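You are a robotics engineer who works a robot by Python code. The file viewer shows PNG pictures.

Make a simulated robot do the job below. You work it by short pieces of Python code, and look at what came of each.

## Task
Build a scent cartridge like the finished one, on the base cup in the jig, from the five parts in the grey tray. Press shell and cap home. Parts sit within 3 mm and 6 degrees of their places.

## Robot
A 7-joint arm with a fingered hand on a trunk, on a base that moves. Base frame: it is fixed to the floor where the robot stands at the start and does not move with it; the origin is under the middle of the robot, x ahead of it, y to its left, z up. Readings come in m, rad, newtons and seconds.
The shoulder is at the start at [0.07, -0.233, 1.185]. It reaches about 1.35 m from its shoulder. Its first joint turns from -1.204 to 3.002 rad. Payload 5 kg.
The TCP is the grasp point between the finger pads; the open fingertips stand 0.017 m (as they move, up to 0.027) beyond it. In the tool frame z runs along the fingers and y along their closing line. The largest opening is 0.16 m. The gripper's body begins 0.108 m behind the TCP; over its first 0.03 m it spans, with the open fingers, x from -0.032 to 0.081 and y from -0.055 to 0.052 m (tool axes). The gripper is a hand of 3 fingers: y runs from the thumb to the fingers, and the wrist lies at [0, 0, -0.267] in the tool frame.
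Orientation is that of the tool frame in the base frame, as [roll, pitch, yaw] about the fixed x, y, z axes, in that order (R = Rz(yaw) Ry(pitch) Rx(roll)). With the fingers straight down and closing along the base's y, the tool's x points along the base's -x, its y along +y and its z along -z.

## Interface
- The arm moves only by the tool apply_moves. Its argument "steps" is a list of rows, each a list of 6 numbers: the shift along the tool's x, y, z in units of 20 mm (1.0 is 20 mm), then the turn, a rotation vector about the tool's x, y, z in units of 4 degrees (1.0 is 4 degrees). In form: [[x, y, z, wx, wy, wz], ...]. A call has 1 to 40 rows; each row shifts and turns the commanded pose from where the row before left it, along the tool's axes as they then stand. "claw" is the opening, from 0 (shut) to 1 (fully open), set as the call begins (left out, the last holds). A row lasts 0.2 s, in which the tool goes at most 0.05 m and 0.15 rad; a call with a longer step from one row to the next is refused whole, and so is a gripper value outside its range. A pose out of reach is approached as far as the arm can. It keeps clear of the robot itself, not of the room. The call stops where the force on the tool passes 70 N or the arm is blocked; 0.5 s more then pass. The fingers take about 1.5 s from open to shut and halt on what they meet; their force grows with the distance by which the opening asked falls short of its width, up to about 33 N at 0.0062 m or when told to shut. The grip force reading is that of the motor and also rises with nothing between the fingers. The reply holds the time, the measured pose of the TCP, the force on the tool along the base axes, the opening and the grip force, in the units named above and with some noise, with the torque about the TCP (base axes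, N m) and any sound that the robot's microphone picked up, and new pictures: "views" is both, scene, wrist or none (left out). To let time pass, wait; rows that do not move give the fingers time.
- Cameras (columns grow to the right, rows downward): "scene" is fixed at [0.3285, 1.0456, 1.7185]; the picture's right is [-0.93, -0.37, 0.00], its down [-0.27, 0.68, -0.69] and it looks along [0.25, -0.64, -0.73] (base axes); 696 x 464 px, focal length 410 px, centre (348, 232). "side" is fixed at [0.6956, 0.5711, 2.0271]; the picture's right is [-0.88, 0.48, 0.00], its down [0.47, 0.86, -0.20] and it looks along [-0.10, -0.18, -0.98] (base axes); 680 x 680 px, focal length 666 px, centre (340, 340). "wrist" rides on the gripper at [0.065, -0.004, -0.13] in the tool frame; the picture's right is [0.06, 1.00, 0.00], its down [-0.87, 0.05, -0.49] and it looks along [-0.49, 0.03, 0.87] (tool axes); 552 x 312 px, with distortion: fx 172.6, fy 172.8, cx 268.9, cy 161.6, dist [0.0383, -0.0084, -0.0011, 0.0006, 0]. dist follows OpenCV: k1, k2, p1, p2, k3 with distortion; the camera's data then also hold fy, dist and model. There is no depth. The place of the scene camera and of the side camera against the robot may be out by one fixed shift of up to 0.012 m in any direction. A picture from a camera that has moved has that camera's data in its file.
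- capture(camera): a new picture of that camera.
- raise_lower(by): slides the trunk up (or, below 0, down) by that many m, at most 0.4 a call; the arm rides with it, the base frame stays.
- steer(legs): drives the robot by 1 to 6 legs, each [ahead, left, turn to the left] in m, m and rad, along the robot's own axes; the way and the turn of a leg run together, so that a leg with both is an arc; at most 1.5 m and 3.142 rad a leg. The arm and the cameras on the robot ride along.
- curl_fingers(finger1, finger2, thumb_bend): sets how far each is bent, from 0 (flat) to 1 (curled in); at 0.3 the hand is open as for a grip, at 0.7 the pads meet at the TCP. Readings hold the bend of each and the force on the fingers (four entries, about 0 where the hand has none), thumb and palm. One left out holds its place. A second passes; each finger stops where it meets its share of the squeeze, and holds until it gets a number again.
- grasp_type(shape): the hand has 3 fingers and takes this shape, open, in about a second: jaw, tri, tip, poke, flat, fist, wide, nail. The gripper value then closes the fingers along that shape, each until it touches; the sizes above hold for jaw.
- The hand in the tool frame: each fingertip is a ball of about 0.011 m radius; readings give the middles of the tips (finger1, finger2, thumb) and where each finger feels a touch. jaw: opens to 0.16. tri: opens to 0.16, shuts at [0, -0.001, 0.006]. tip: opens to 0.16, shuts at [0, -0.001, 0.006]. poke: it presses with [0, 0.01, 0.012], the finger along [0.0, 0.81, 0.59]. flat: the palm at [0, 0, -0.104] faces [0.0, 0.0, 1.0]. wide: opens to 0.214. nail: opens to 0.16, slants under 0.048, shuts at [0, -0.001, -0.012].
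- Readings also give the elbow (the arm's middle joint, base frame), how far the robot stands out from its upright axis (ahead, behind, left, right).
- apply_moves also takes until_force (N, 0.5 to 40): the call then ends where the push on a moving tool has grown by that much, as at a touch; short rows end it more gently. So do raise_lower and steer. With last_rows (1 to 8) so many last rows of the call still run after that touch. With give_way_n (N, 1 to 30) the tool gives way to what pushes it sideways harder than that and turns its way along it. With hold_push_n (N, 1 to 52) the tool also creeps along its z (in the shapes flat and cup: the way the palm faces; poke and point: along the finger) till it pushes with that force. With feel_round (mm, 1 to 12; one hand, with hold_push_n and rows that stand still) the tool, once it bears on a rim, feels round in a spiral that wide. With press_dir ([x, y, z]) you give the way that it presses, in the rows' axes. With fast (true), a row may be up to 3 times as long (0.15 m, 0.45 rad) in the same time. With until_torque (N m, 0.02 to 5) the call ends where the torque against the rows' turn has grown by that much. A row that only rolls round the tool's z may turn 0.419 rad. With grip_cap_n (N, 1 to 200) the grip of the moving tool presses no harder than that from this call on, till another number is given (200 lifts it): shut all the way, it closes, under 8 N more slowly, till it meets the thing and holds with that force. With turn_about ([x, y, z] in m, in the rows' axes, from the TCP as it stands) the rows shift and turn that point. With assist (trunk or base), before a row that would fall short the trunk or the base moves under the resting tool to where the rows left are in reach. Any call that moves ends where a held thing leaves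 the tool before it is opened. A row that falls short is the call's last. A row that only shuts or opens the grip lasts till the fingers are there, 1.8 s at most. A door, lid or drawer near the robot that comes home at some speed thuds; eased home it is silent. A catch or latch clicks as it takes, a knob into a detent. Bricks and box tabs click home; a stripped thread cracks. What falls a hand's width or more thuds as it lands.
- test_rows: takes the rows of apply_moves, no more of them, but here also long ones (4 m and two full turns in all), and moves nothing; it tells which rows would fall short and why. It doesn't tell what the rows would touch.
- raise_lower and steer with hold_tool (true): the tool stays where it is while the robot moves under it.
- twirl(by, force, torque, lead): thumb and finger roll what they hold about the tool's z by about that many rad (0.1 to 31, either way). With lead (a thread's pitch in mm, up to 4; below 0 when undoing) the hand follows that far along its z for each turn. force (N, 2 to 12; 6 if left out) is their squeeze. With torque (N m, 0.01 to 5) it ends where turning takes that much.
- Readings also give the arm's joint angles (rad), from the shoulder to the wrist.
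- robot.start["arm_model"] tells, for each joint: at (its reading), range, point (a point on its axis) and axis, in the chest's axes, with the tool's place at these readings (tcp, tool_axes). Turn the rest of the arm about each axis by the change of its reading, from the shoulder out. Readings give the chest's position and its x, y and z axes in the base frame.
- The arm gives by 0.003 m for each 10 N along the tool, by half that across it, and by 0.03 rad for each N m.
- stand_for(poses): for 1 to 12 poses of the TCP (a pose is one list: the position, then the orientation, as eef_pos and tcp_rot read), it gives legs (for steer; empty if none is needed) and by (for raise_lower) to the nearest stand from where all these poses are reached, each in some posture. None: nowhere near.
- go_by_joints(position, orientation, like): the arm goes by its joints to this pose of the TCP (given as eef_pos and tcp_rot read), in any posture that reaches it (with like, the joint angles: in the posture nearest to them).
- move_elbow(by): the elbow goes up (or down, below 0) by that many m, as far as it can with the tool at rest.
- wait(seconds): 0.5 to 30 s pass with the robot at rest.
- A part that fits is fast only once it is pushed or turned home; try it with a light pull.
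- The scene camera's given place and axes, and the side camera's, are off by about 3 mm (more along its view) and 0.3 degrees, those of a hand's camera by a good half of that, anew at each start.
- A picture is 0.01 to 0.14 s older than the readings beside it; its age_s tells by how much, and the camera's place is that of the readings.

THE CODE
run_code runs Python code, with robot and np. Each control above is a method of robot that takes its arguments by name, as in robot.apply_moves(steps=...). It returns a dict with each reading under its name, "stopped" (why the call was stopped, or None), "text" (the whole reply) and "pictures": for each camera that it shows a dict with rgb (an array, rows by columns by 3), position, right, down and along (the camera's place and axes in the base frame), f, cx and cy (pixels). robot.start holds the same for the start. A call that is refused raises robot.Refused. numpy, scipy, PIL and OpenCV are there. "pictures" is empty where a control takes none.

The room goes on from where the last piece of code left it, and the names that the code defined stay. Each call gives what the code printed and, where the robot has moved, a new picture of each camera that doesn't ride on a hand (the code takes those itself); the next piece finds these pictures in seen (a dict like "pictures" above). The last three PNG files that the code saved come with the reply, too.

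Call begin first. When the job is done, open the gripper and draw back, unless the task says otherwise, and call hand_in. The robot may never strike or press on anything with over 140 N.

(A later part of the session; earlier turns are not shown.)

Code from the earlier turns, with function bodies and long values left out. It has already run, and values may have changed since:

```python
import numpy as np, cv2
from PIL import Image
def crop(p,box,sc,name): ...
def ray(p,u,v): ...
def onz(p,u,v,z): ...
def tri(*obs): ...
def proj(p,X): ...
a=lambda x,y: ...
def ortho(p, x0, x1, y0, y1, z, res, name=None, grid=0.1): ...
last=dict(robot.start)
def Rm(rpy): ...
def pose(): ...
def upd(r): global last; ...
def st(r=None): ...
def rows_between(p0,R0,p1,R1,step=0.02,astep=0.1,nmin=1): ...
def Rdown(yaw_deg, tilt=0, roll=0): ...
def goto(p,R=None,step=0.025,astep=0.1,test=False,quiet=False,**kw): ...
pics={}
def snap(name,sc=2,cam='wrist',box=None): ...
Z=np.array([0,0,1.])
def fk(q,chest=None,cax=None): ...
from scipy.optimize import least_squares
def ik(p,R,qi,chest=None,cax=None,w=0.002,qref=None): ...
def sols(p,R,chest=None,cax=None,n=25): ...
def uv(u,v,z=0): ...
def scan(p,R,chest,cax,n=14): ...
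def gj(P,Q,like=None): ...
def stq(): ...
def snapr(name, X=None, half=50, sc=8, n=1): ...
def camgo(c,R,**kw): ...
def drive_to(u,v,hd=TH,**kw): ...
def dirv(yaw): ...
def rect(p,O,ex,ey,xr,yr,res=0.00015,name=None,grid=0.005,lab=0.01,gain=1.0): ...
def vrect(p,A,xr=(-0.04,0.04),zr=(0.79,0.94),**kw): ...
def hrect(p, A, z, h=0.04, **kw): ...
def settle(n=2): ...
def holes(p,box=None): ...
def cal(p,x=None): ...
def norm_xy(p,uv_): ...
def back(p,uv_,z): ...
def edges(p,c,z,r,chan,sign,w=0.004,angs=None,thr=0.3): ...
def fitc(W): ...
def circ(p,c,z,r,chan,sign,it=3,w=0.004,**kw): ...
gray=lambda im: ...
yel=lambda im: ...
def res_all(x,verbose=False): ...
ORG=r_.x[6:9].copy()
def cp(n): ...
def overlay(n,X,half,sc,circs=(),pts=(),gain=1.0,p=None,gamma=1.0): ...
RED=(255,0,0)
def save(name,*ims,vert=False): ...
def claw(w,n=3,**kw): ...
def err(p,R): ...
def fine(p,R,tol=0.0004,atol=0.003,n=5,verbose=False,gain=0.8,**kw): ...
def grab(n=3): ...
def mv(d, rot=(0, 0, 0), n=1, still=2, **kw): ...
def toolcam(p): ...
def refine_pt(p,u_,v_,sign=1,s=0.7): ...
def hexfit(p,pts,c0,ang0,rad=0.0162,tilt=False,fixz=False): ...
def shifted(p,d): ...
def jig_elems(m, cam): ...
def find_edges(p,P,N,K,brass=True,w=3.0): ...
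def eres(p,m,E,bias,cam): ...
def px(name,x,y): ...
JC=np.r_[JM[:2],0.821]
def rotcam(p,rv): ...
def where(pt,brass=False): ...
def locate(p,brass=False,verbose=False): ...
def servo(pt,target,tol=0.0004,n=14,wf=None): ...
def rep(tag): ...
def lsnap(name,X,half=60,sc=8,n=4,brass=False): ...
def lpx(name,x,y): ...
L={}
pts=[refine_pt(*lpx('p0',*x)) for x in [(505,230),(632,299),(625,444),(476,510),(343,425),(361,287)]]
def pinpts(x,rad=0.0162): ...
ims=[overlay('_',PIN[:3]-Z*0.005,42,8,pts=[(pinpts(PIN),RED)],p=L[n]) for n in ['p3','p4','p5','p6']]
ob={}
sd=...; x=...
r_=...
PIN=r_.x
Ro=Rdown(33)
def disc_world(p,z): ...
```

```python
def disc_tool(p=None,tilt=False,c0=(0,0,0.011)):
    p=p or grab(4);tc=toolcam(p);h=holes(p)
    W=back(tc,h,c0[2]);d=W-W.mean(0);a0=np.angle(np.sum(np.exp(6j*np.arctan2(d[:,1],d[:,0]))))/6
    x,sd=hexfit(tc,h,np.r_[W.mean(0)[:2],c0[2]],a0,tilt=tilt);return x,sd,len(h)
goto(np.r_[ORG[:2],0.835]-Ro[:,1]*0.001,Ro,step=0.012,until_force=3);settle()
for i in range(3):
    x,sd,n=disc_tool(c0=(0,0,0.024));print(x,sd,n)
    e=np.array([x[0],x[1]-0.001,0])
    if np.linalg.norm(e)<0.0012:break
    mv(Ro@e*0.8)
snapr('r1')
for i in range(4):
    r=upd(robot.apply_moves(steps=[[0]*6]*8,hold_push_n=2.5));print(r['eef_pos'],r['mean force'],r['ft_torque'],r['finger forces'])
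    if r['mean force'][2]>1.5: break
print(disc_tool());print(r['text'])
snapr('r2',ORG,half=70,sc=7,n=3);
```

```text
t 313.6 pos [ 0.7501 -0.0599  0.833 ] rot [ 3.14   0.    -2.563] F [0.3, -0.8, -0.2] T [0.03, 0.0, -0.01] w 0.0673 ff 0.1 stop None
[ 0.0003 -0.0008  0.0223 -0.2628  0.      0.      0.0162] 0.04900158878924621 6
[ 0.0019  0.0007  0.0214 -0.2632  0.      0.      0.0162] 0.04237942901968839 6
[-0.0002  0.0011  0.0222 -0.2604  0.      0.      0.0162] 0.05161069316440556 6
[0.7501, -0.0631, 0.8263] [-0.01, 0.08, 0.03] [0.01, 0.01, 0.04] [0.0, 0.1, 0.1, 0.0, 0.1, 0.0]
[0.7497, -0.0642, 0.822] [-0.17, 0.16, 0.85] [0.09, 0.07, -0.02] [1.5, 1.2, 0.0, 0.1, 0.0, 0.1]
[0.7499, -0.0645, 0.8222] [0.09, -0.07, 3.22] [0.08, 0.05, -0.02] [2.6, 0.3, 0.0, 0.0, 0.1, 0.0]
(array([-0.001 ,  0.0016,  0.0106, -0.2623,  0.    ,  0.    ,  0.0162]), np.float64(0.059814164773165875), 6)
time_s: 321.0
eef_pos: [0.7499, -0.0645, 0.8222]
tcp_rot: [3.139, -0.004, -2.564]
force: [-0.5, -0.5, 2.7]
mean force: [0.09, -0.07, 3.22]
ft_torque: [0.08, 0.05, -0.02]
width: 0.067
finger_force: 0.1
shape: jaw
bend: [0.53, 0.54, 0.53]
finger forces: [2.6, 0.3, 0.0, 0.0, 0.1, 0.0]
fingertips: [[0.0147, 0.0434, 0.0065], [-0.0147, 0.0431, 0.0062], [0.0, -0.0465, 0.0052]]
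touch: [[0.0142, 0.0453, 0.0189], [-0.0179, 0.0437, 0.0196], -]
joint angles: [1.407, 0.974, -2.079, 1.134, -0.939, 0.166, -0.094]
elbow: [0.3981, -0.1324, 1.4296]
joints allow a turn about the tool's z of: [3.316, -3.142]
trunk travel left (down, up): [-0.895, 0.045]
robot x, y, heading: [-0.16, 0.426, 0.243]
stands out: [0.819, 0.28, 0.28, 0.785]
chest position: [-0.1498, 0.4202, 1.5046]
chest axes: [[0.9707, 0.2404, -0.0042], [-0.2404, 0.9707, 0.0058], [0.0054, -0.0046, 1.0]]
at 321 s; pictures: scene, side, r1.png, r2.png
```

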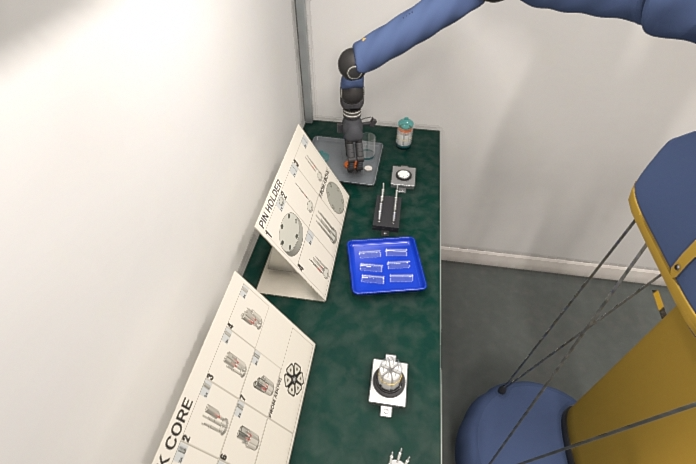

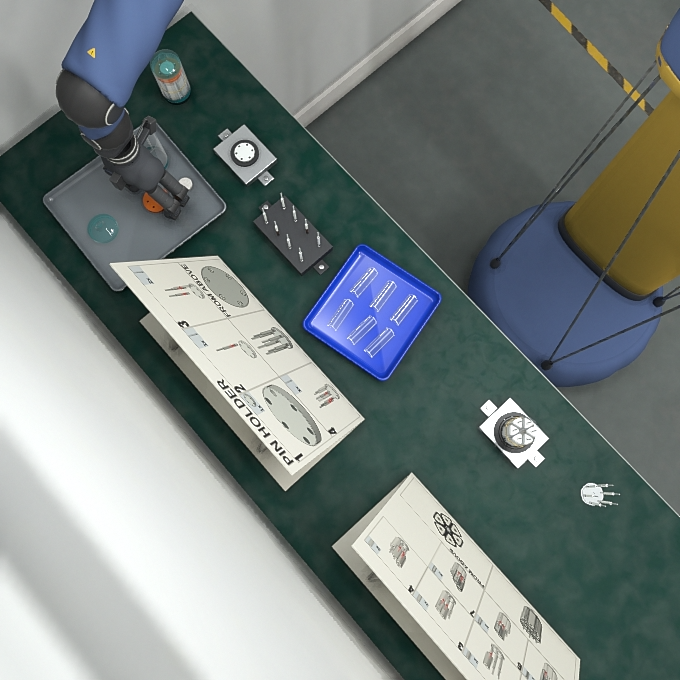

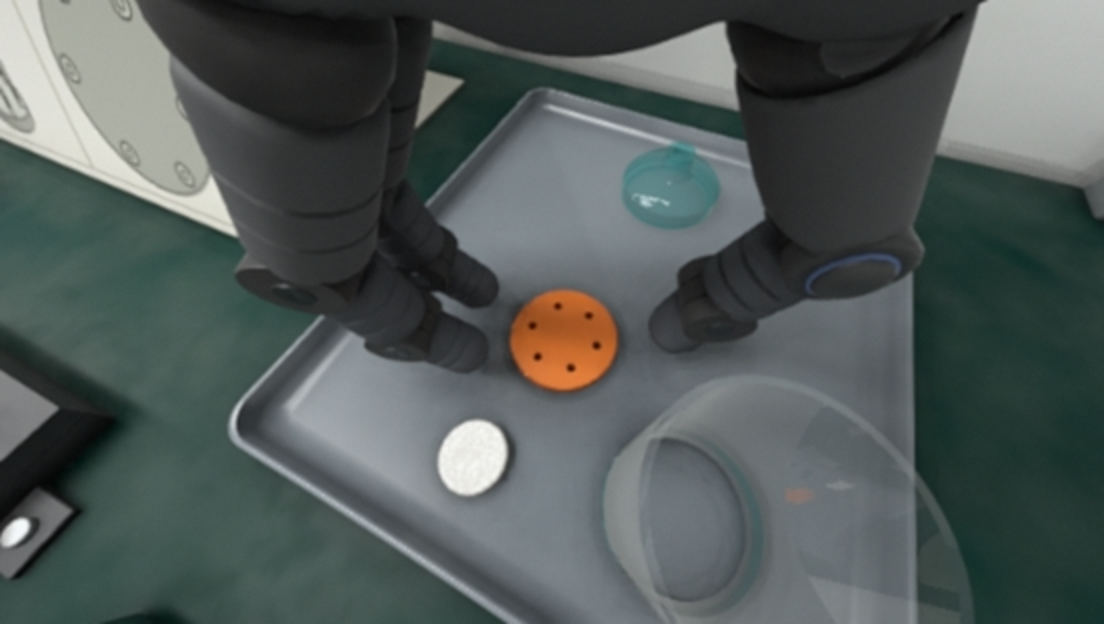

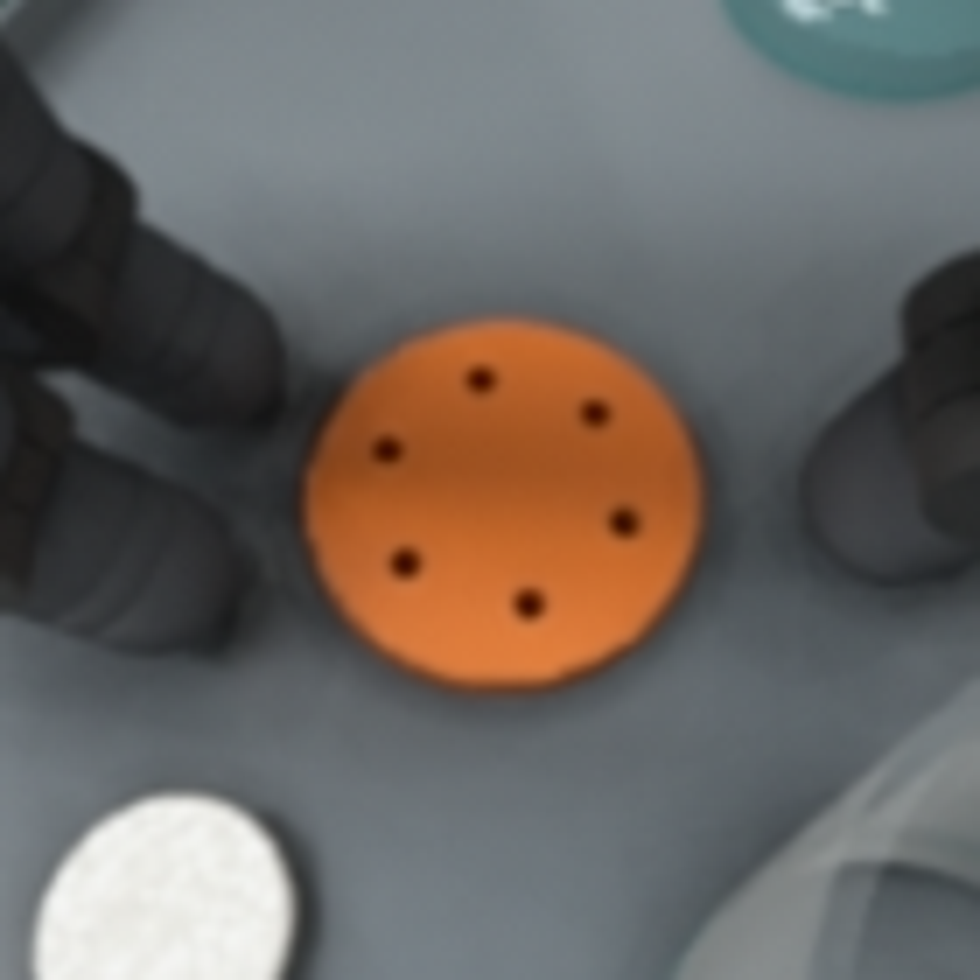

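```python
r=upd(robot.apply_moves(steps=[[0]*6]*8,claw=0.0,grip_cap_n=8,hold_push_n=2.5));print(r['text'])
print(disc_tool(tilt=True))
r=mv((0,0,0.016),n=4);st();print(r['fingertips'],r['finger forces'],r.get('touch'))
print(disc_tool(tilt=True))
snapr('r3',ORG+Z*0.016,half=70,sc=7,n=3);
```

```text
time_s: 324.2
eef_pos: [0.7499, -0.0645, 0.8224]
tcp_rot: [3.141, -0.002, -2.564]
force: [0.0, 0.0, 2.8]
mean force: [-0.1, 0.33, 2.4]
ft_torque: [0.01, -0.04, 0.0]
width: 0.0379
finger_force: 4.6
shape: jaw
bend: [0.61, 0.6, 0.61]
finger forces: [1.4, 2.6, 0.1, 0.1, 3.2, 0.0]
fingertips: [[0.0152, 0.0291, 0.0061], [-0.0147, 0.0304, 0.005], [0.0002, -0.0296, 0.0055]]
touch: [[0.0121, 0.0236, 0.0129], [-0.0131, 0.0259, 0.0139], [-0.0007, -0.0246, 0.0132]]
joint angles: [1.407, 0.976, -2.079, 1.14, -0.937, 0.161, -0.093]
elbow: [0.3945, -0.1329, 1.4289]
joints allow a turn about the tool's z of: [3.316, -3.142]
trunk travel left (down, up): [-0.895, 0.045]
robot x, y, heading: [-0.16, 0.426, 0.243]
stands out: [0.819, 0.28, 0.28, 0.779]
chest position: [-0.1499, 0.4201, 1.5046]
chest axes: [[0.9707, 0.2404, -0.0041], [-0.2404, 0.9707, 0.0058], [0.0054, -0.0046, 1.0]]
(array([-0.001 ,  0.0008,  0.0135, -0.2522,  0.0126, -0.0257,  0.0162]), np.float64(0.12844604901356002), 6)
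t 325.3 pos [ 0.7505 -0.0637  0.8287] rot [-3.141 -0.002 -2.564] F [1.2, -0.1, 1.9] T [-0.04, -0.06, 0.0] w 0.0199 ff 0.1 stop stopped in row 4: the held thing left the tool; the commanded pose is now the measured one
[[0.0145, 0.0216, 0.0062], [-0.0149, 0.0207, 0.0058], [0.0003, -0.0217, 0.0053]] [0.1, 0.0, 0.0, 0.1, 1.5, 0.0] [None, None, [-0.0007, -0.0246, 0.019]]
(array([-0.0009,  0.0008,  0.0215, -0.2461,  0.7559, -0.2288,  0.0162]), np.float64(4.240753403722318e-08), 3)
at 326 s; pictures: scene, side, r3.png
```

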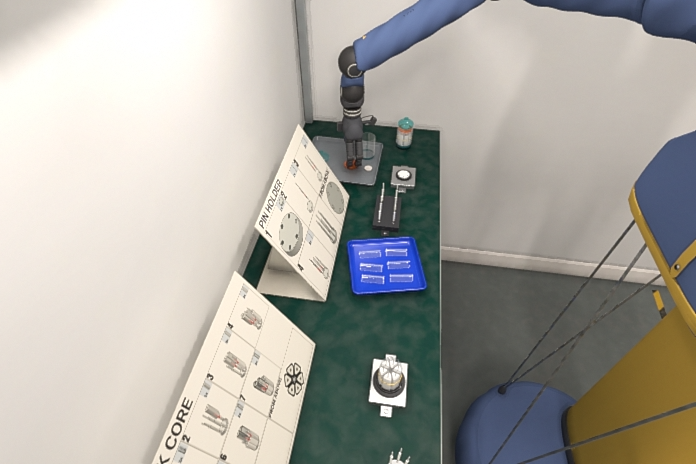

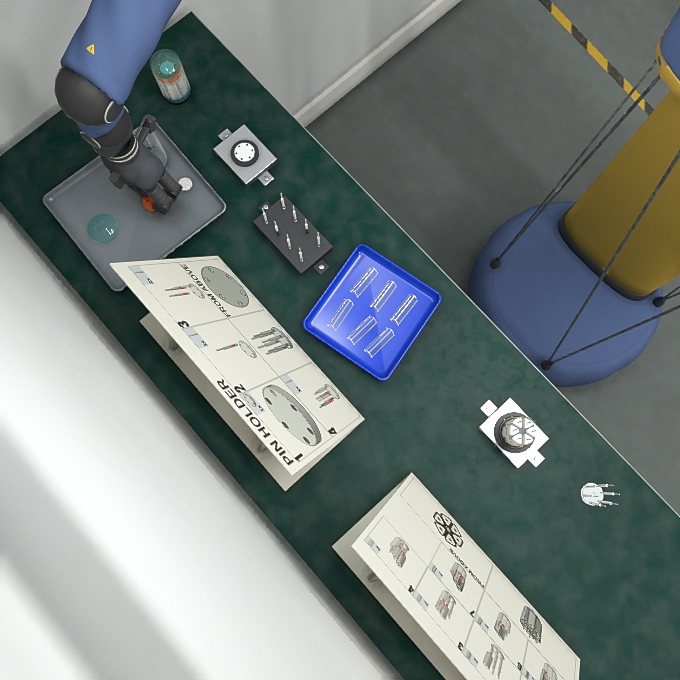

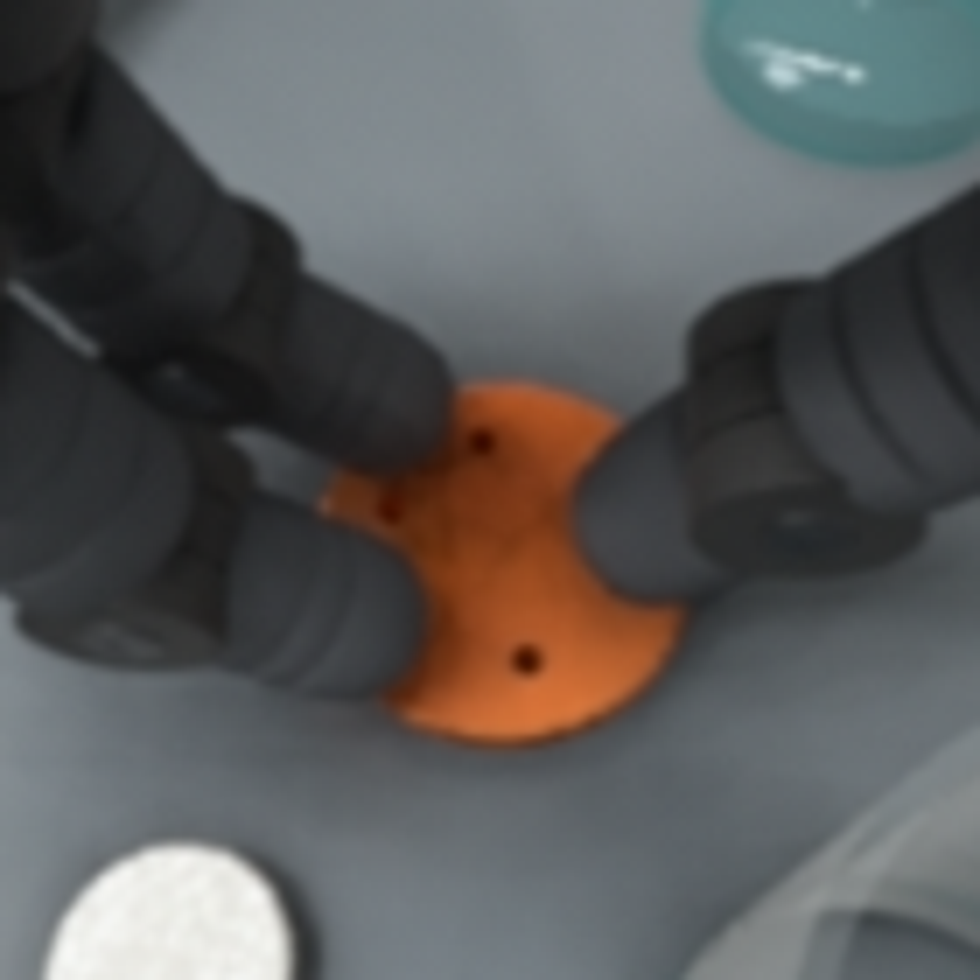

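```python
mv((0,0,0.025),n=3);st()
upd(robot.grasp_type(shape='nail'));st()
ims=[]
for w_ in [0.40,0.36,0.33,0.30,0.27]:
    r=claw(w_,6);print(w_,r['width'],np.array(r['fingertips']).ravel())
    p=cal(grab());P,R=pose();ims.append(overlay('_',P,(70,45),4,p=p))
print(disc_world(cal(grab()),0.811))
save('a',np.hstack(ims[:2]),np.hstack(ims[2:4]),ims[4],vert=True)
```

```text
t 327.3 pos [ 0.7488 -0.0616  0.8524] rot [-3.141 -0.002 -2.564] F [-0.9, 0.4, 0.3] T [-0.02, -0.01, 0.02] w 0.0 ff 8.3 stop None
t 328.2 pos [ 0.7486 -0.0616  0.8524] rot [-3.141 -0.002 -2.564] F [-0.2, -1.5, 0.5] T [-0.02, 0.0, -0.01] w 0.1594 ff 0.1 stop None
0.4 0.0633 [ 0.0153  0.0431  0.0004 -0.0151  0.0419 -0.0006  0.0005 -0.0426 -0.0021]
0.36 0.0574 [ 0.0153  0.039  -0.0041 -0.0147  0.0393 -0.0049  0.0001 -0.0394 -0.0063]
0.33 0.0531 [ 0.0151  0.0372 -0.0076 -0.0148  0.0375 -0.0083 -0.0001 -0.0385 -0.0102]
0.3 0.0482 [ 0.0147  0.0334 -0.0122 -0.0154  0.0354 -0.0116 -0.0005 -0.0356 -0.0117]
0.27 0.042 [ 0.0147  0.0324 -0.0124 -0.0147  0.0319 -0.0113 -0.0004 -0.0326 -0.0129]
(array([ 0.748 , -0.0577,  0.811 ]), np.float64(-0.23781795019209576), np.float64(0.01628436918773905), 6)
at 339 s; pictures: scene, side, a.png
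```

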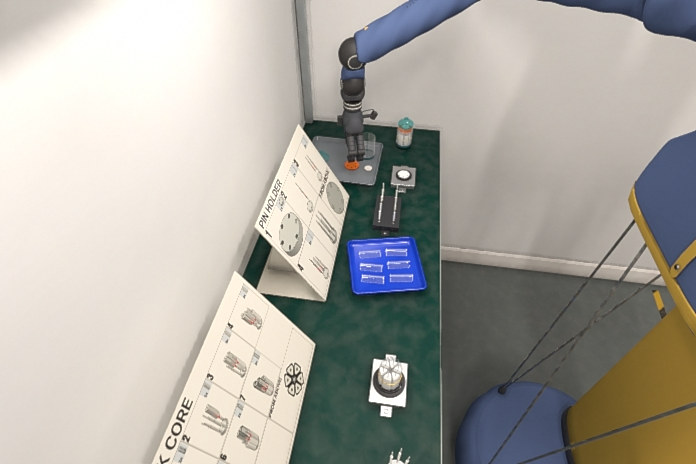

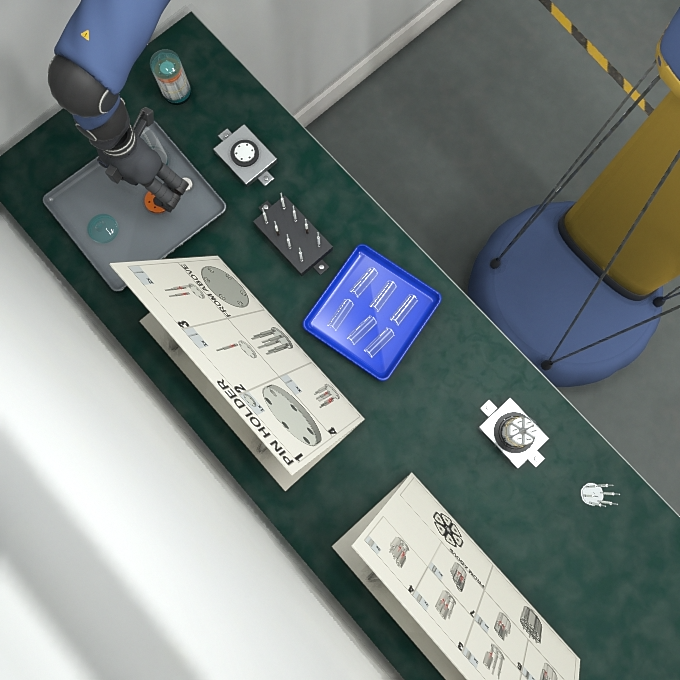

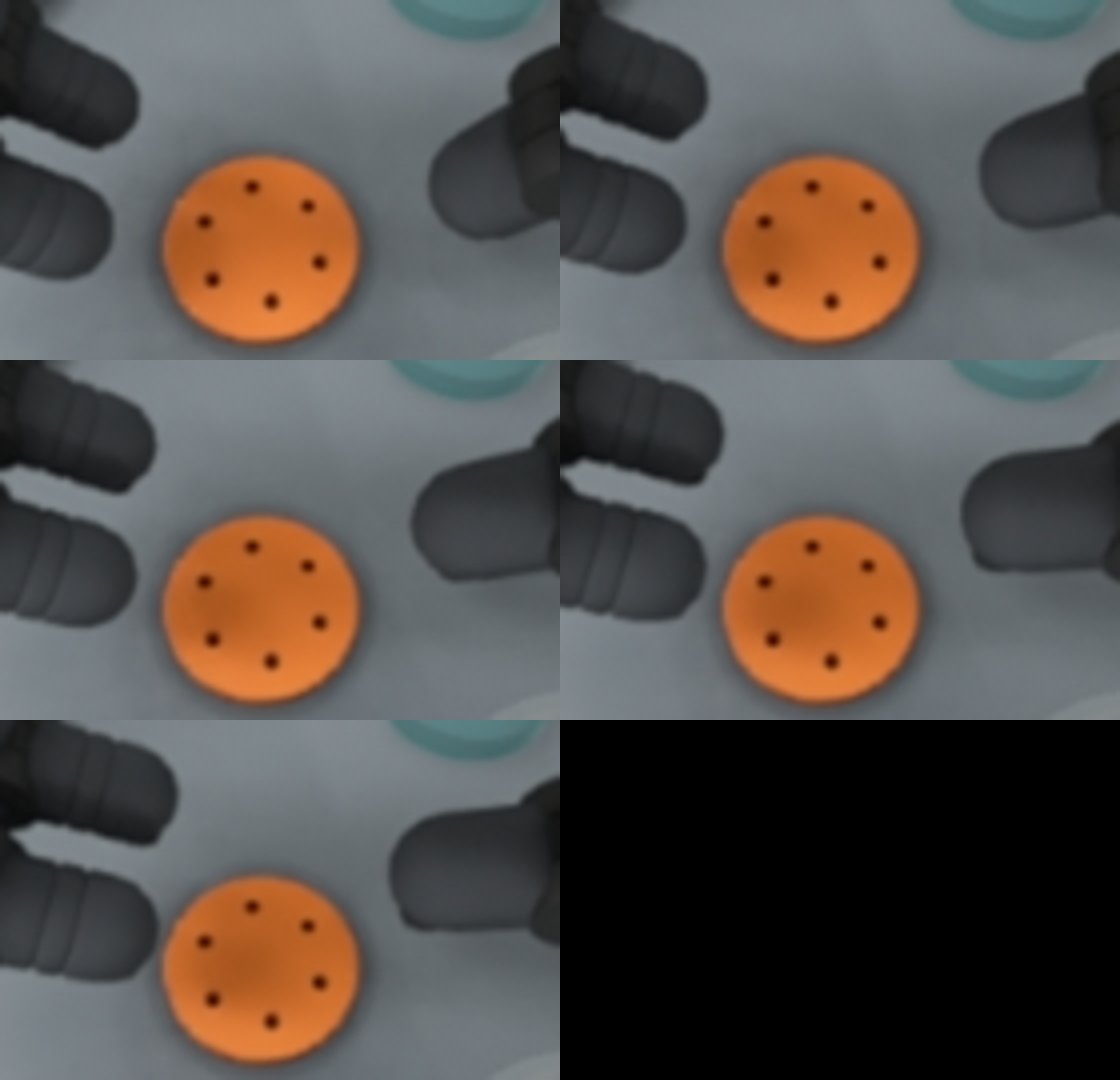

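```python
claw(0.335,5)
c=disc_world(cal(grab()),0.811)[0]
goto(np.r_[c[:2],0.820],Ro,step=0.01,until_force=3);settle()
def center_disc(cy=-0.0003,tol=0.0009,n=6,z=0.008):
    for i in range(n):
        x,sd,k=disc_tool(c0=(0,0,z));print('  disc',x[:4],round(sd,2),k)
        e=np.array([x[0],x[1]-cy,0])
        if np.linalg.norm(e)<tol or i==n-1:break
        mv(pose()[1]@e*0.7+Z*0.001*(-1)**i)
    return x
center_disc()
def push(f,n=8,k=4,thr=0.6,**kw):
    for i in range(k):
        r=upd(robot.apply_moves(steps=[[0]*6]*n,hold_push_n=f,**kw));print('  push',r['eef_pos'],r.get('mean force'),r['ft_torque'],r['finger forces'],r['stopped'])
        if r['stopped'] or r['mean force'][2]>f*thr: break
    return r
r=push(3)
print(disc_tool(c0=(0,0,-0.005)));print(r['fingertips'],r.get('touch'),r['width'])
p=cal(grab());save('a',overlay('_',pose()[0],(70,50),8,p=p))
```

```text
t 342.1 pos [ 0.7494 -0.0585  0.8203] rot [ 3.141 -0.002 -2.564] F [-0.9, 0.4, -0.5] T [-0.03, -0.01, -0.01] w 0.0516 ff 0.0 stop None
  disc [ 0.0014 -0.0005  0.01   -0.2333] 0.04 6
  disc [-0.0005  0.0013  0.0124 -0.2307] 0.08 6
  disc [ 0.0012  0.0001  0.0121 -0.2275] 0.04 6
  disc [ 0.0012  0.0001  0.0121 -0.2272] 0.04 6
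  disc [-0.0003 -0.0018  0.0083 -0.2268] 0.06 6
  disc [-0.0014  0.0006  0.0112 -0.2305] 0.08 6
  push [0.7468, -0.0596, 0.8139] [0.08, 0.1, -0.13] [0.0, 0.02, -0.01] [0.1, 0.0, 0.0, 0.0, 0.0, 0.1] None
  push [0.7466, -0.0608, 0.8076] [0.16, 0.01, 0.4] [0.06, 0.06, 0.01] [1.7, 1.3, 0.1, 0.0, 0.0, 0.1] None
  push [0.7482, -0.0599, 0.8094] [-0.36, -0.28, 3.79] [-0.04, -0.04, 0.04] [0.0, 0.1, 0.0, 0.0, 2.5, 0.0] None
(array([ 0.0003,  0.0003, -0.001 , -0.2321,  0.    ,  0.    ,  0.0162]), np.float64(0.05763396234013005), 6)
[[0.0146, 0.038, -0.0076], [-0.0148, 0.0389, -0.0069], [0.001, -0.0396, -0.0089]] [None, None, [-0.0009, -0.0341, 0.0046]] 0.054
at 352 s; pictures: scene, side, a.png
```

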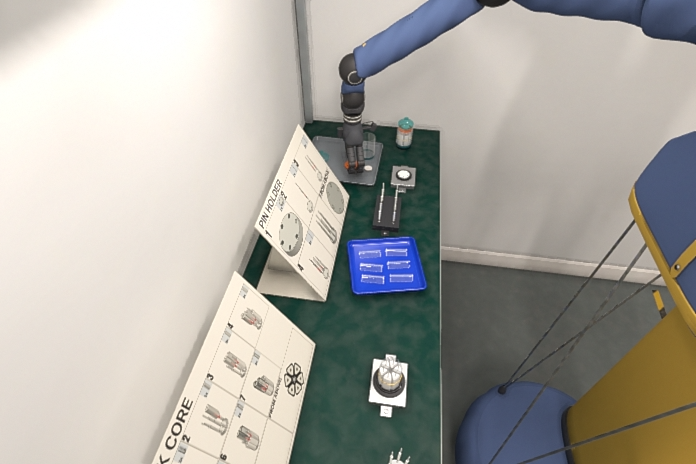

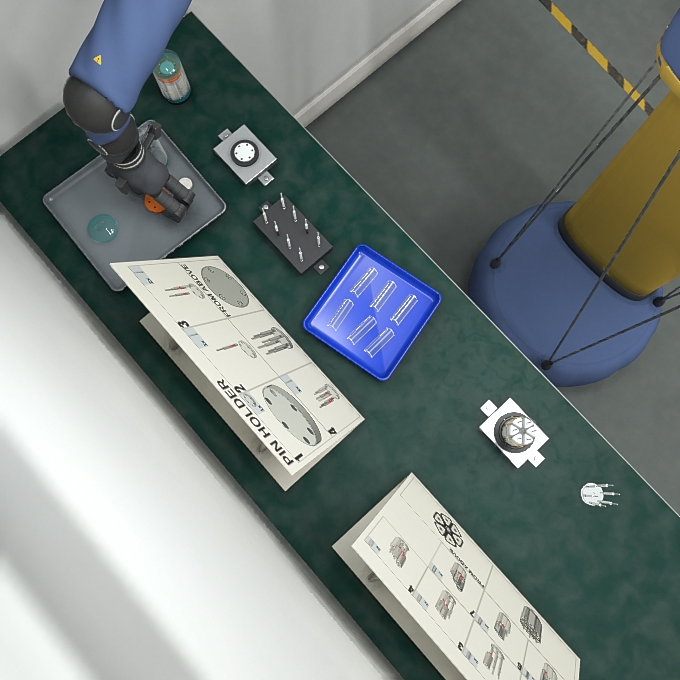

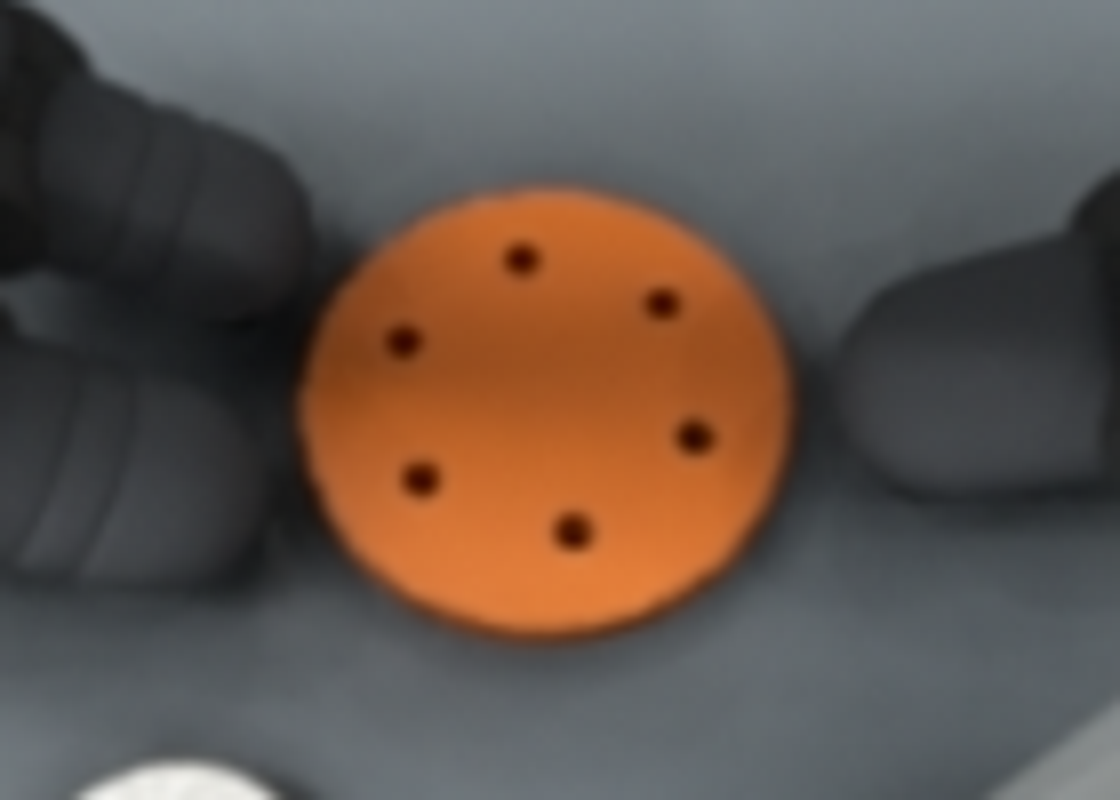

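```python
def hand(r=None):
    r=r or last;print('   w',r['width'],'ff',r['finger_force'],r['finger forces'],'tips',np.array(r['fingertips']).ravel()*1000,'touch',[None if x is None else (np.array(x)*1000).round(1).tolist() for x in (r.get('touch') or [])])
r=claw(0.295,5,grip_cap_n=5);hand();print(r['force'])
r=push(3);hand()
print(disc_tool(c0=(0,0,-0.005)))
p=cal(grab());i1=overlay('_',pose()[0],(70,50),6,p=p)
save('a',i1)
```

```text
w 0.048 ff 0.1 [0.1, 0.0, 0.0, 0.0, 0.0, 0.0] tips [ 15.1  34.1 -11.  -14.8  33.7 -10.2   0.5 -35.4 -12.6] touch []
[-0.2, -0.2, 0.0]
  push [0.7471, -0.0588, 0.8023] [-0.47, -0.23, 1.05] [0.07, 0.06, 0.01] [1.4, 2.0, 0.0, 0.0, 0.2, 0.1] None
  push [0.7474, -0.0589, 0.8027] [-0.67, -0.18, 3.58] [0.09, 0.08, 0.03] [2.0, 1.6, 0.1, 0.0, 0.0, 0.0] None
   w 0.0479 ff 0.2 [2.0, 1.6, 0.1, 0.0, 0.0, 0.0] tips [ 15.4  33.5 -12.1 -15.5  34.  -12.1   0.5 -35.4 -12.6] touch [[14.1, 27.8, -0.8], [-16.9, 28.4, -1.3], None]
(array([-0.0002, -0.0019, -0.0083, -0.2311,  0.    ,  0.    ,  0.0162]), np.float64(0.06702764096631103), 6)
at 358 s; pictures: scene, side, a.png
```

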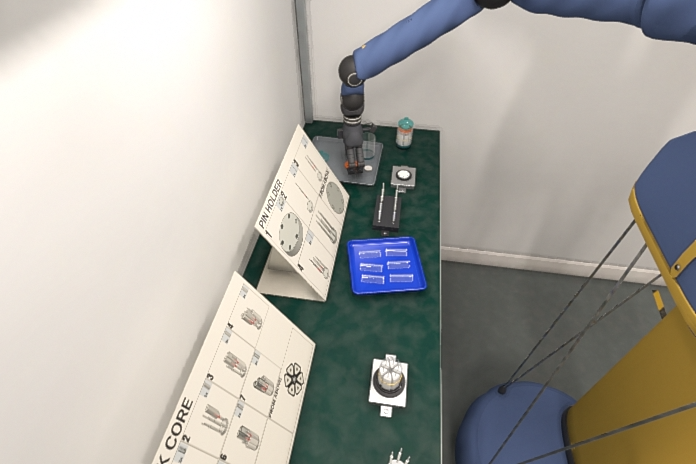

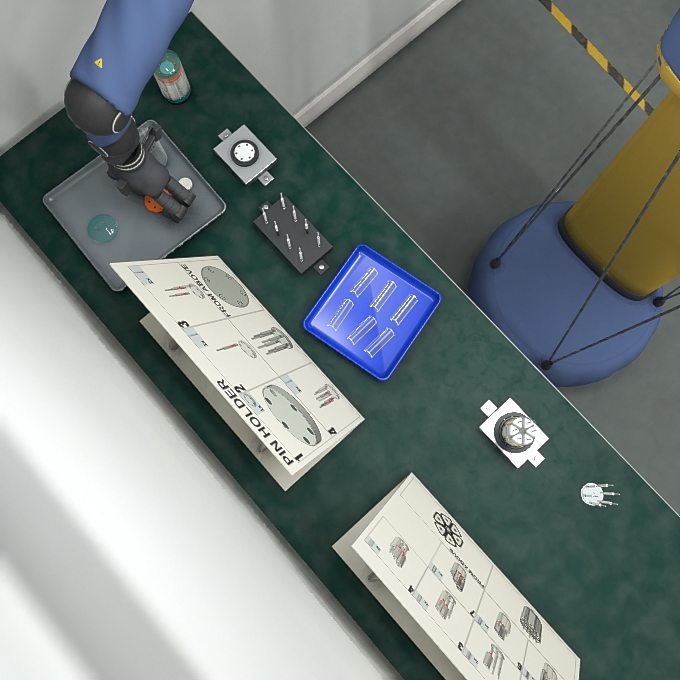

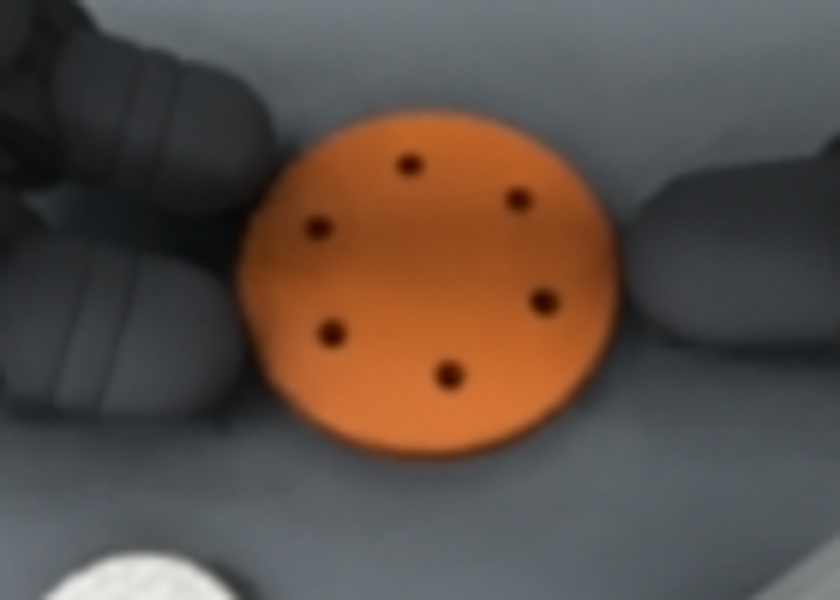

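```python
r=upd(robot.apply_moves(steps=[[0]*6]*6,claw=0.0,grip_cap_n=5,hold_push_n=3));hand();print(r['mean force'])
print(disc_tool(c0=(0,0,-0.005),tilt=True))
r=mv((0,0,0.016),n=3);st();hand()
print(disc_tool(c0=(0,0,-0.005),tilt=True))
p=cal(grab());save('a',overlay('_',pose()[0],(70,50),6,p=p))
```

```text
w 0.0414 ff 5.1 [3.0, 3.3, 0.0, 0.0, 4.9, 0.1] tips [ 15.   31.3 -12.3 -14.2  32.  -11.9   0.5 -32.6 -12.8] touch [[11.6, 25.6, -4.3], [-10.7, 24.9, -2.2], [-1.5, -23.9, -5.8]]
[-0.4, 0.08, 2.85]
(array([-0.0002, -0.0018, -0.0083, -0.2336, -0.0063, -0.0038,  0.0162]), np.float64(0.07900987684215188), 6)
t 360.8 pos [ 0.7486 -0.0591  0.8177] rot [-3.14  -0.002 -2.563] F [-0.9, -0.1, 0.0] T [-0.02, -0.01, -0.02] w 0.0411 ff 5.0 stop None
   w 0.0411 ff 5.0 [1.9, 2.8, 0.0, 0.1, 4.0, 0.0] tips [ 15.   31.3 -12.3 -14.2  32.  -11.9   0.5 -32.6 -12.8] touch [[10.0, 25.1, -4.0], [-10.1, 24.9, -3.8], [-1.3, -23.8, -6.7]]
(array([ 0.002 , -0.0001, -0.0072, -0.2286, -0.0081, -0.0085,  0.0162]), np.float64(0.08762529276661565), 6)
at 361 s; pictures: scene, side, a.png
```

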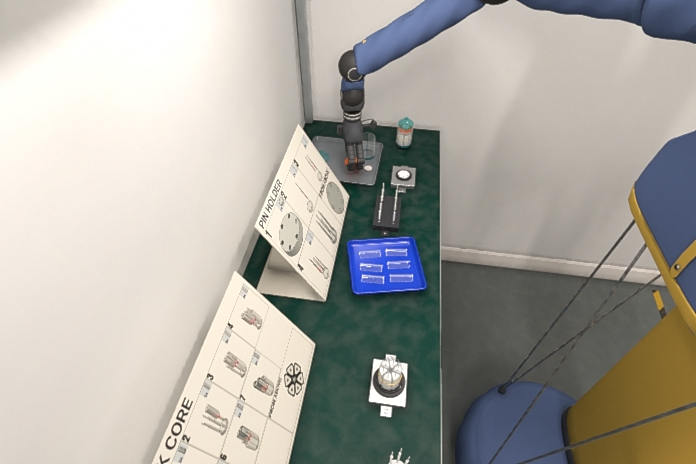

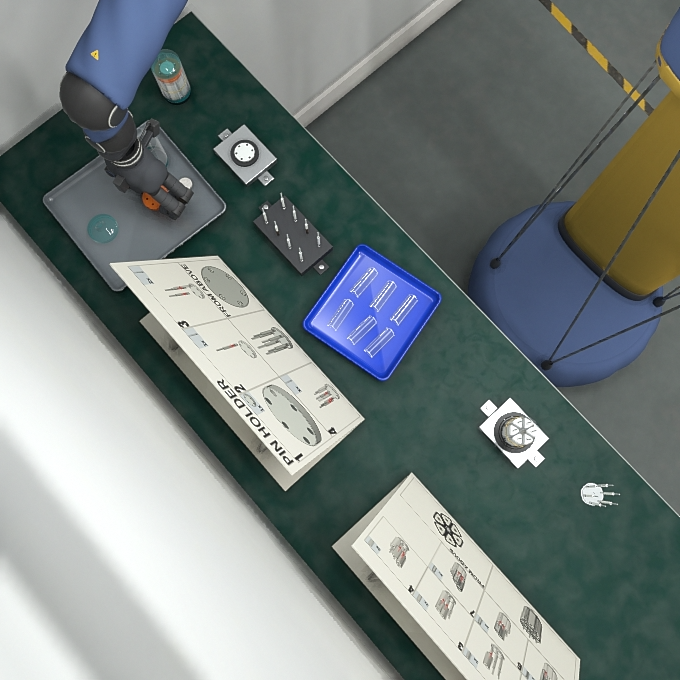

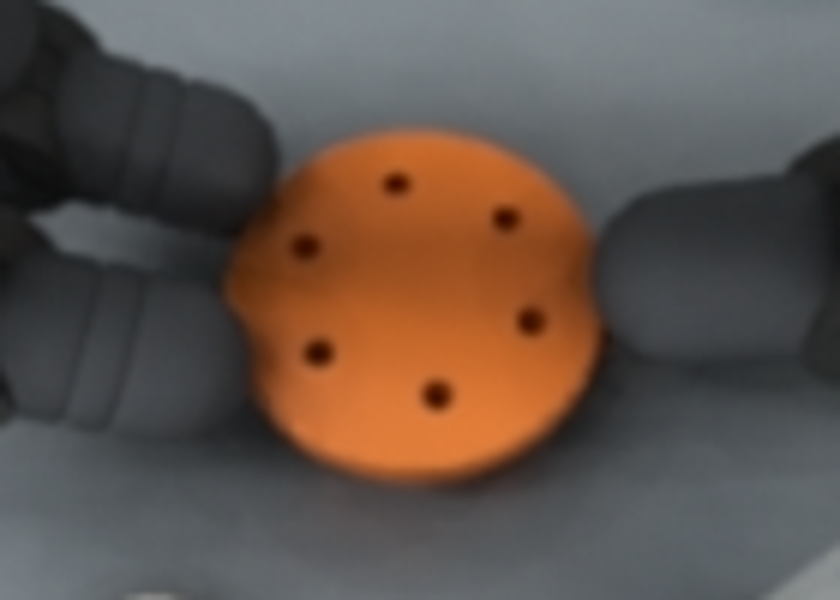

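```python
upd(robot.wait(seconds=4));x,sd,k=disc_tool(c0=(0,0,-0.007),tilt=True);print(x,sd,k);hand()
if abs(x[2]+0.0072)<0.001:
    goto(np.r_[pose()[0][:2],0.96],Ro,step=0.012);print(disc_tool(c0=(0,0,-0.007),tilt=True))
    goto(uv(0.57,-0.1,0.96),Rdown(50),step=0.015)
    r=goto(np.r_[JC[:2],0.96],Rdown(74),step=0.022);stq();settle()
    print(disc_tool(c0=(0,0,-0.007),tilt=True));hand()
    lsnap('d0',JC+Z*0.1,70,7)
```

```text
[ 0.0019 -0.0002 -0.0072 -0.2285 -0.0073 -0.008   0.0162] 0.0934459796916378 6
   w 0.0411 ff 5.3 [2.0, 2.7, 0.0, 0.1, 4.0, 0.1] tips [ 15.   31.3 -12.3 -14.2  32.  -11.9   0.5 -32.6 -12.8] touch [[9.7, 24.8, -4.1], [-10.2, 25.2, -3.5], [-0.8, -24.4, -6.3]]
t 367.6 pos [ 0.7466 -0.0603  0.9603] rot [-3.14   0.    -2.563] F [-1.2, -0.3, -0.7] T [-0.02, -0.01, -0.02] w 0.041 ff 4.6 stop None
(array([ 0.0005,  0.0001, -0.0076, -0.2306, -0.0315,  0.0111,  0.0162]), np.float64(0.1051387543593852), 6)
t 370.6 pos [0.5783 0.0332 0.9602] rot [ 3.138  0.009 -2.277] F [-0.1, 0.3, 1.1] T [0.04, 0.01, 0.02] w 0.041 ff 4.7 stop None
t 377.6 pos [0.3727 0.6559 0.9582] rot [ 3.139 -0.01  -1.842] F [0.3, -1.0, -1.1] T [-0.01, -0.04, 0.03] w 0.041 ff 5.4 stop None
   q [ 1.517  0.178 -1.927  1.913 -1.251 -0.166  0.66 ] elb [0.58 0.16 1.46] chest [-0.05  0.45  1.5 ]
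(array([-0.0012, -0.0014, -0.0057, -0.2367, -0.0465,  0.0273,  0.0162]), np.float64(0.11347619698276223), 6)
   w 0.041 ff 4.6 [1.6, 2.6, 0.0, 0.1, 4.1, 0.0] tips [ 15.   31.3 -12.3 -14.2  32.  -11.9   0.5 -32.  -12.7] touch [[8.4, 26.0, -2.7], [-9.8, 25.2, -2.6], [-1.0, -24.4, -1.9]]
d0 n 84 0.1 tcp [0.3715 0.6549 0.958 ]
at 378 s; pictures: scene, side, d0.png
```

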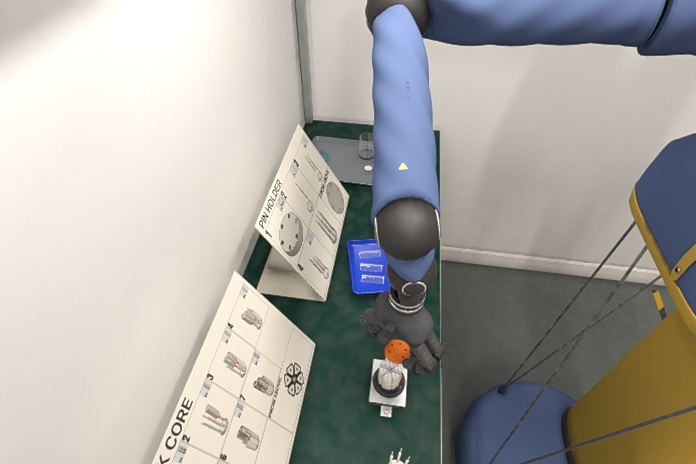

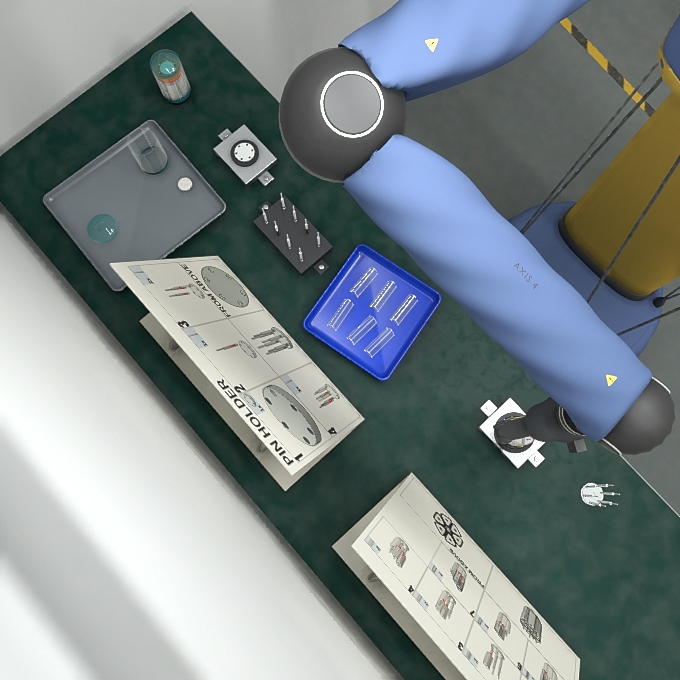

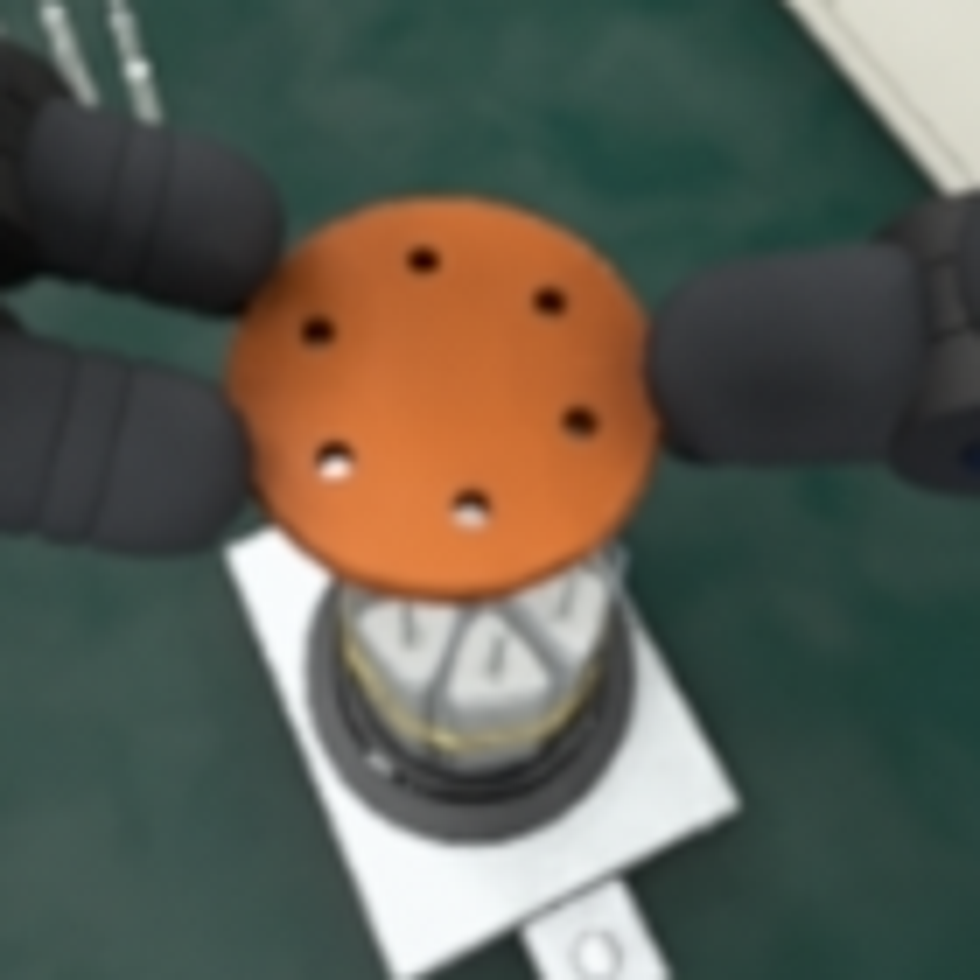

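```python
TC=[]
for n,p in pics.items():
    if 'tcp' in p:
        P,R=p['tcp'];a_=np.r_[R.T@(p['position']-P),R.T@p['right'],R.T@p['along']];TC.append(a_);print(n,(a_*1000).round(1))
TC=np.array(TC);print(np.median(TC,0),TC.std(0))
```

```text
j0 [  63.7   -4.4 -129.6   60.7  998.1   -1.2 -489.3   30.9  871.5]
j1 [  63.7   -4.4 -129.6   60.7  998.1   -1.2 -489.3   30.9  871.5]
j2 [  64.    -2.1 -130.5   61.7  998.1    3.1 -492.7   27.8  869.8]
j3 [  65.5   -2.7 -129.9   61.1  998.1    1.1 -492.8   29.3  869.7]
j4 [  65.    -4.6 -129.6   62.9  998.     1.7 -492.    29.6  870.1]
j5 [  65.    -4.6 -129.6   62.9  998.     1.7 -492.    29.6  870.1]
t0 [  65.7   -4.  -130.4   61.5  998.1   -0.  -491.7   30.3  870.2]
t1 [  65.7   -4.  -130.4   61.5  998.1   -0.  -491.7   30.3  870.2]
f0 [  66.4   -4.  -131.3   60.   998.3    0.5 -491.    29.2  870.7]
f1 [  64.7   -3.3 -130.    64.1  997.9   -1.8 -489.3   33.   871.5]
f1b [  64.7   -3.3 -130.    64.1  997.9   -1.8 -489.3   33.   871.5]
f2 [  65.4   -3.7 -130.    61.9  998.1   -0.6 -492.    31.   870.1]
f3 [  66.2   -5.2 -130.1   63.6  998.    -0.8 -492.6   32.1  869.7]
f3b [  66.2   -5.2 -130.1   63.6  998.    -0.8 -492.6   32.1  869.7]
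c0 [  63.8   -4.4 -130.8   61.3  998.1   -0.1 -490.7   30.2  870.9]
c1 [  63.8   -4.4 -130.8   61.3  998.1   -0.1 -490.7   30.2  870.9]
c2 [  63.8   -4.4 -130.8   61.3  998.1   -0.1 -490.7   30.2  870.9]
o0 [  65.    -3.9 -131.6   62.4  998.1   -2.2 -491.8   32.7  870.1]
o1 [  64.6   -2.  -131.3   63.9  997.9   -1.9 -489.6   33.   871.3]
o2 [  63.7   -4.1 -130.6   62.3  998.1    2.2 -490.8   28.8  870.8]
o3 [  65.3   -4.2 -130.4   61.3  998.2   -0.9 -490.2   30.9  871.1]
o4 [  65.    -3.4 -129.4   62.2  998.1    1.2 -491.3   29.5  870.5]
o5 [  67.5   -3.6 -129.2   64.3  997.9    1.5 -493.    30.5  869.5]
k0 [  66.6   -2.5 -130.2   62.5  998.     1.4 -492.    29.6  870.2]
k1 [  65.1   -4.2 -130.2   61.9  998.1   -0.8 -490.5   31.1  871. ]
k2 [  65.1   -4.2 -130.2   61.8  998.1   -0.4 -490.5   30.8  871. ]
k3 [  67.2   -2.7 -131.5   60.9  998.2    0.1 -489.9   29.7  871.3]
m0 [  64.9   -2.4 -130.6   64.7  997.9    2.8 -491.4   29.4  870.4]
m1 [  65.6   -3.5 -130.4   65.2  997.9   -0.5 -490.6   32.6  870.7]
r0 [  65.9   -4.9 -129.4   60.6  998.1   -0.3 -490.7   30.2  870.8]
r1 [  64.8   -4.9 -130.8   61.   998.1   -0.2 -488.9   30.1  871.7]
r2 [  64.8   -4.5 -131.4   62.4  998.     0.3 -491.3   30.4  870.4]
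r3 [  65.9   -3.1 -131.2   61.8  998.2    1.1 -490.    29.3  871.2]
[ 0.065  -0.004  -0.1304  0.0619  0.9981 -0.0001 -0.4908  0.0303  0.8707] [0.001  0.0008 0.0006 0.0013 0.0001 0.0013 0.0011 0.0013 0.0006]
at 378 s; pictures: none, as the robot has not moved
```

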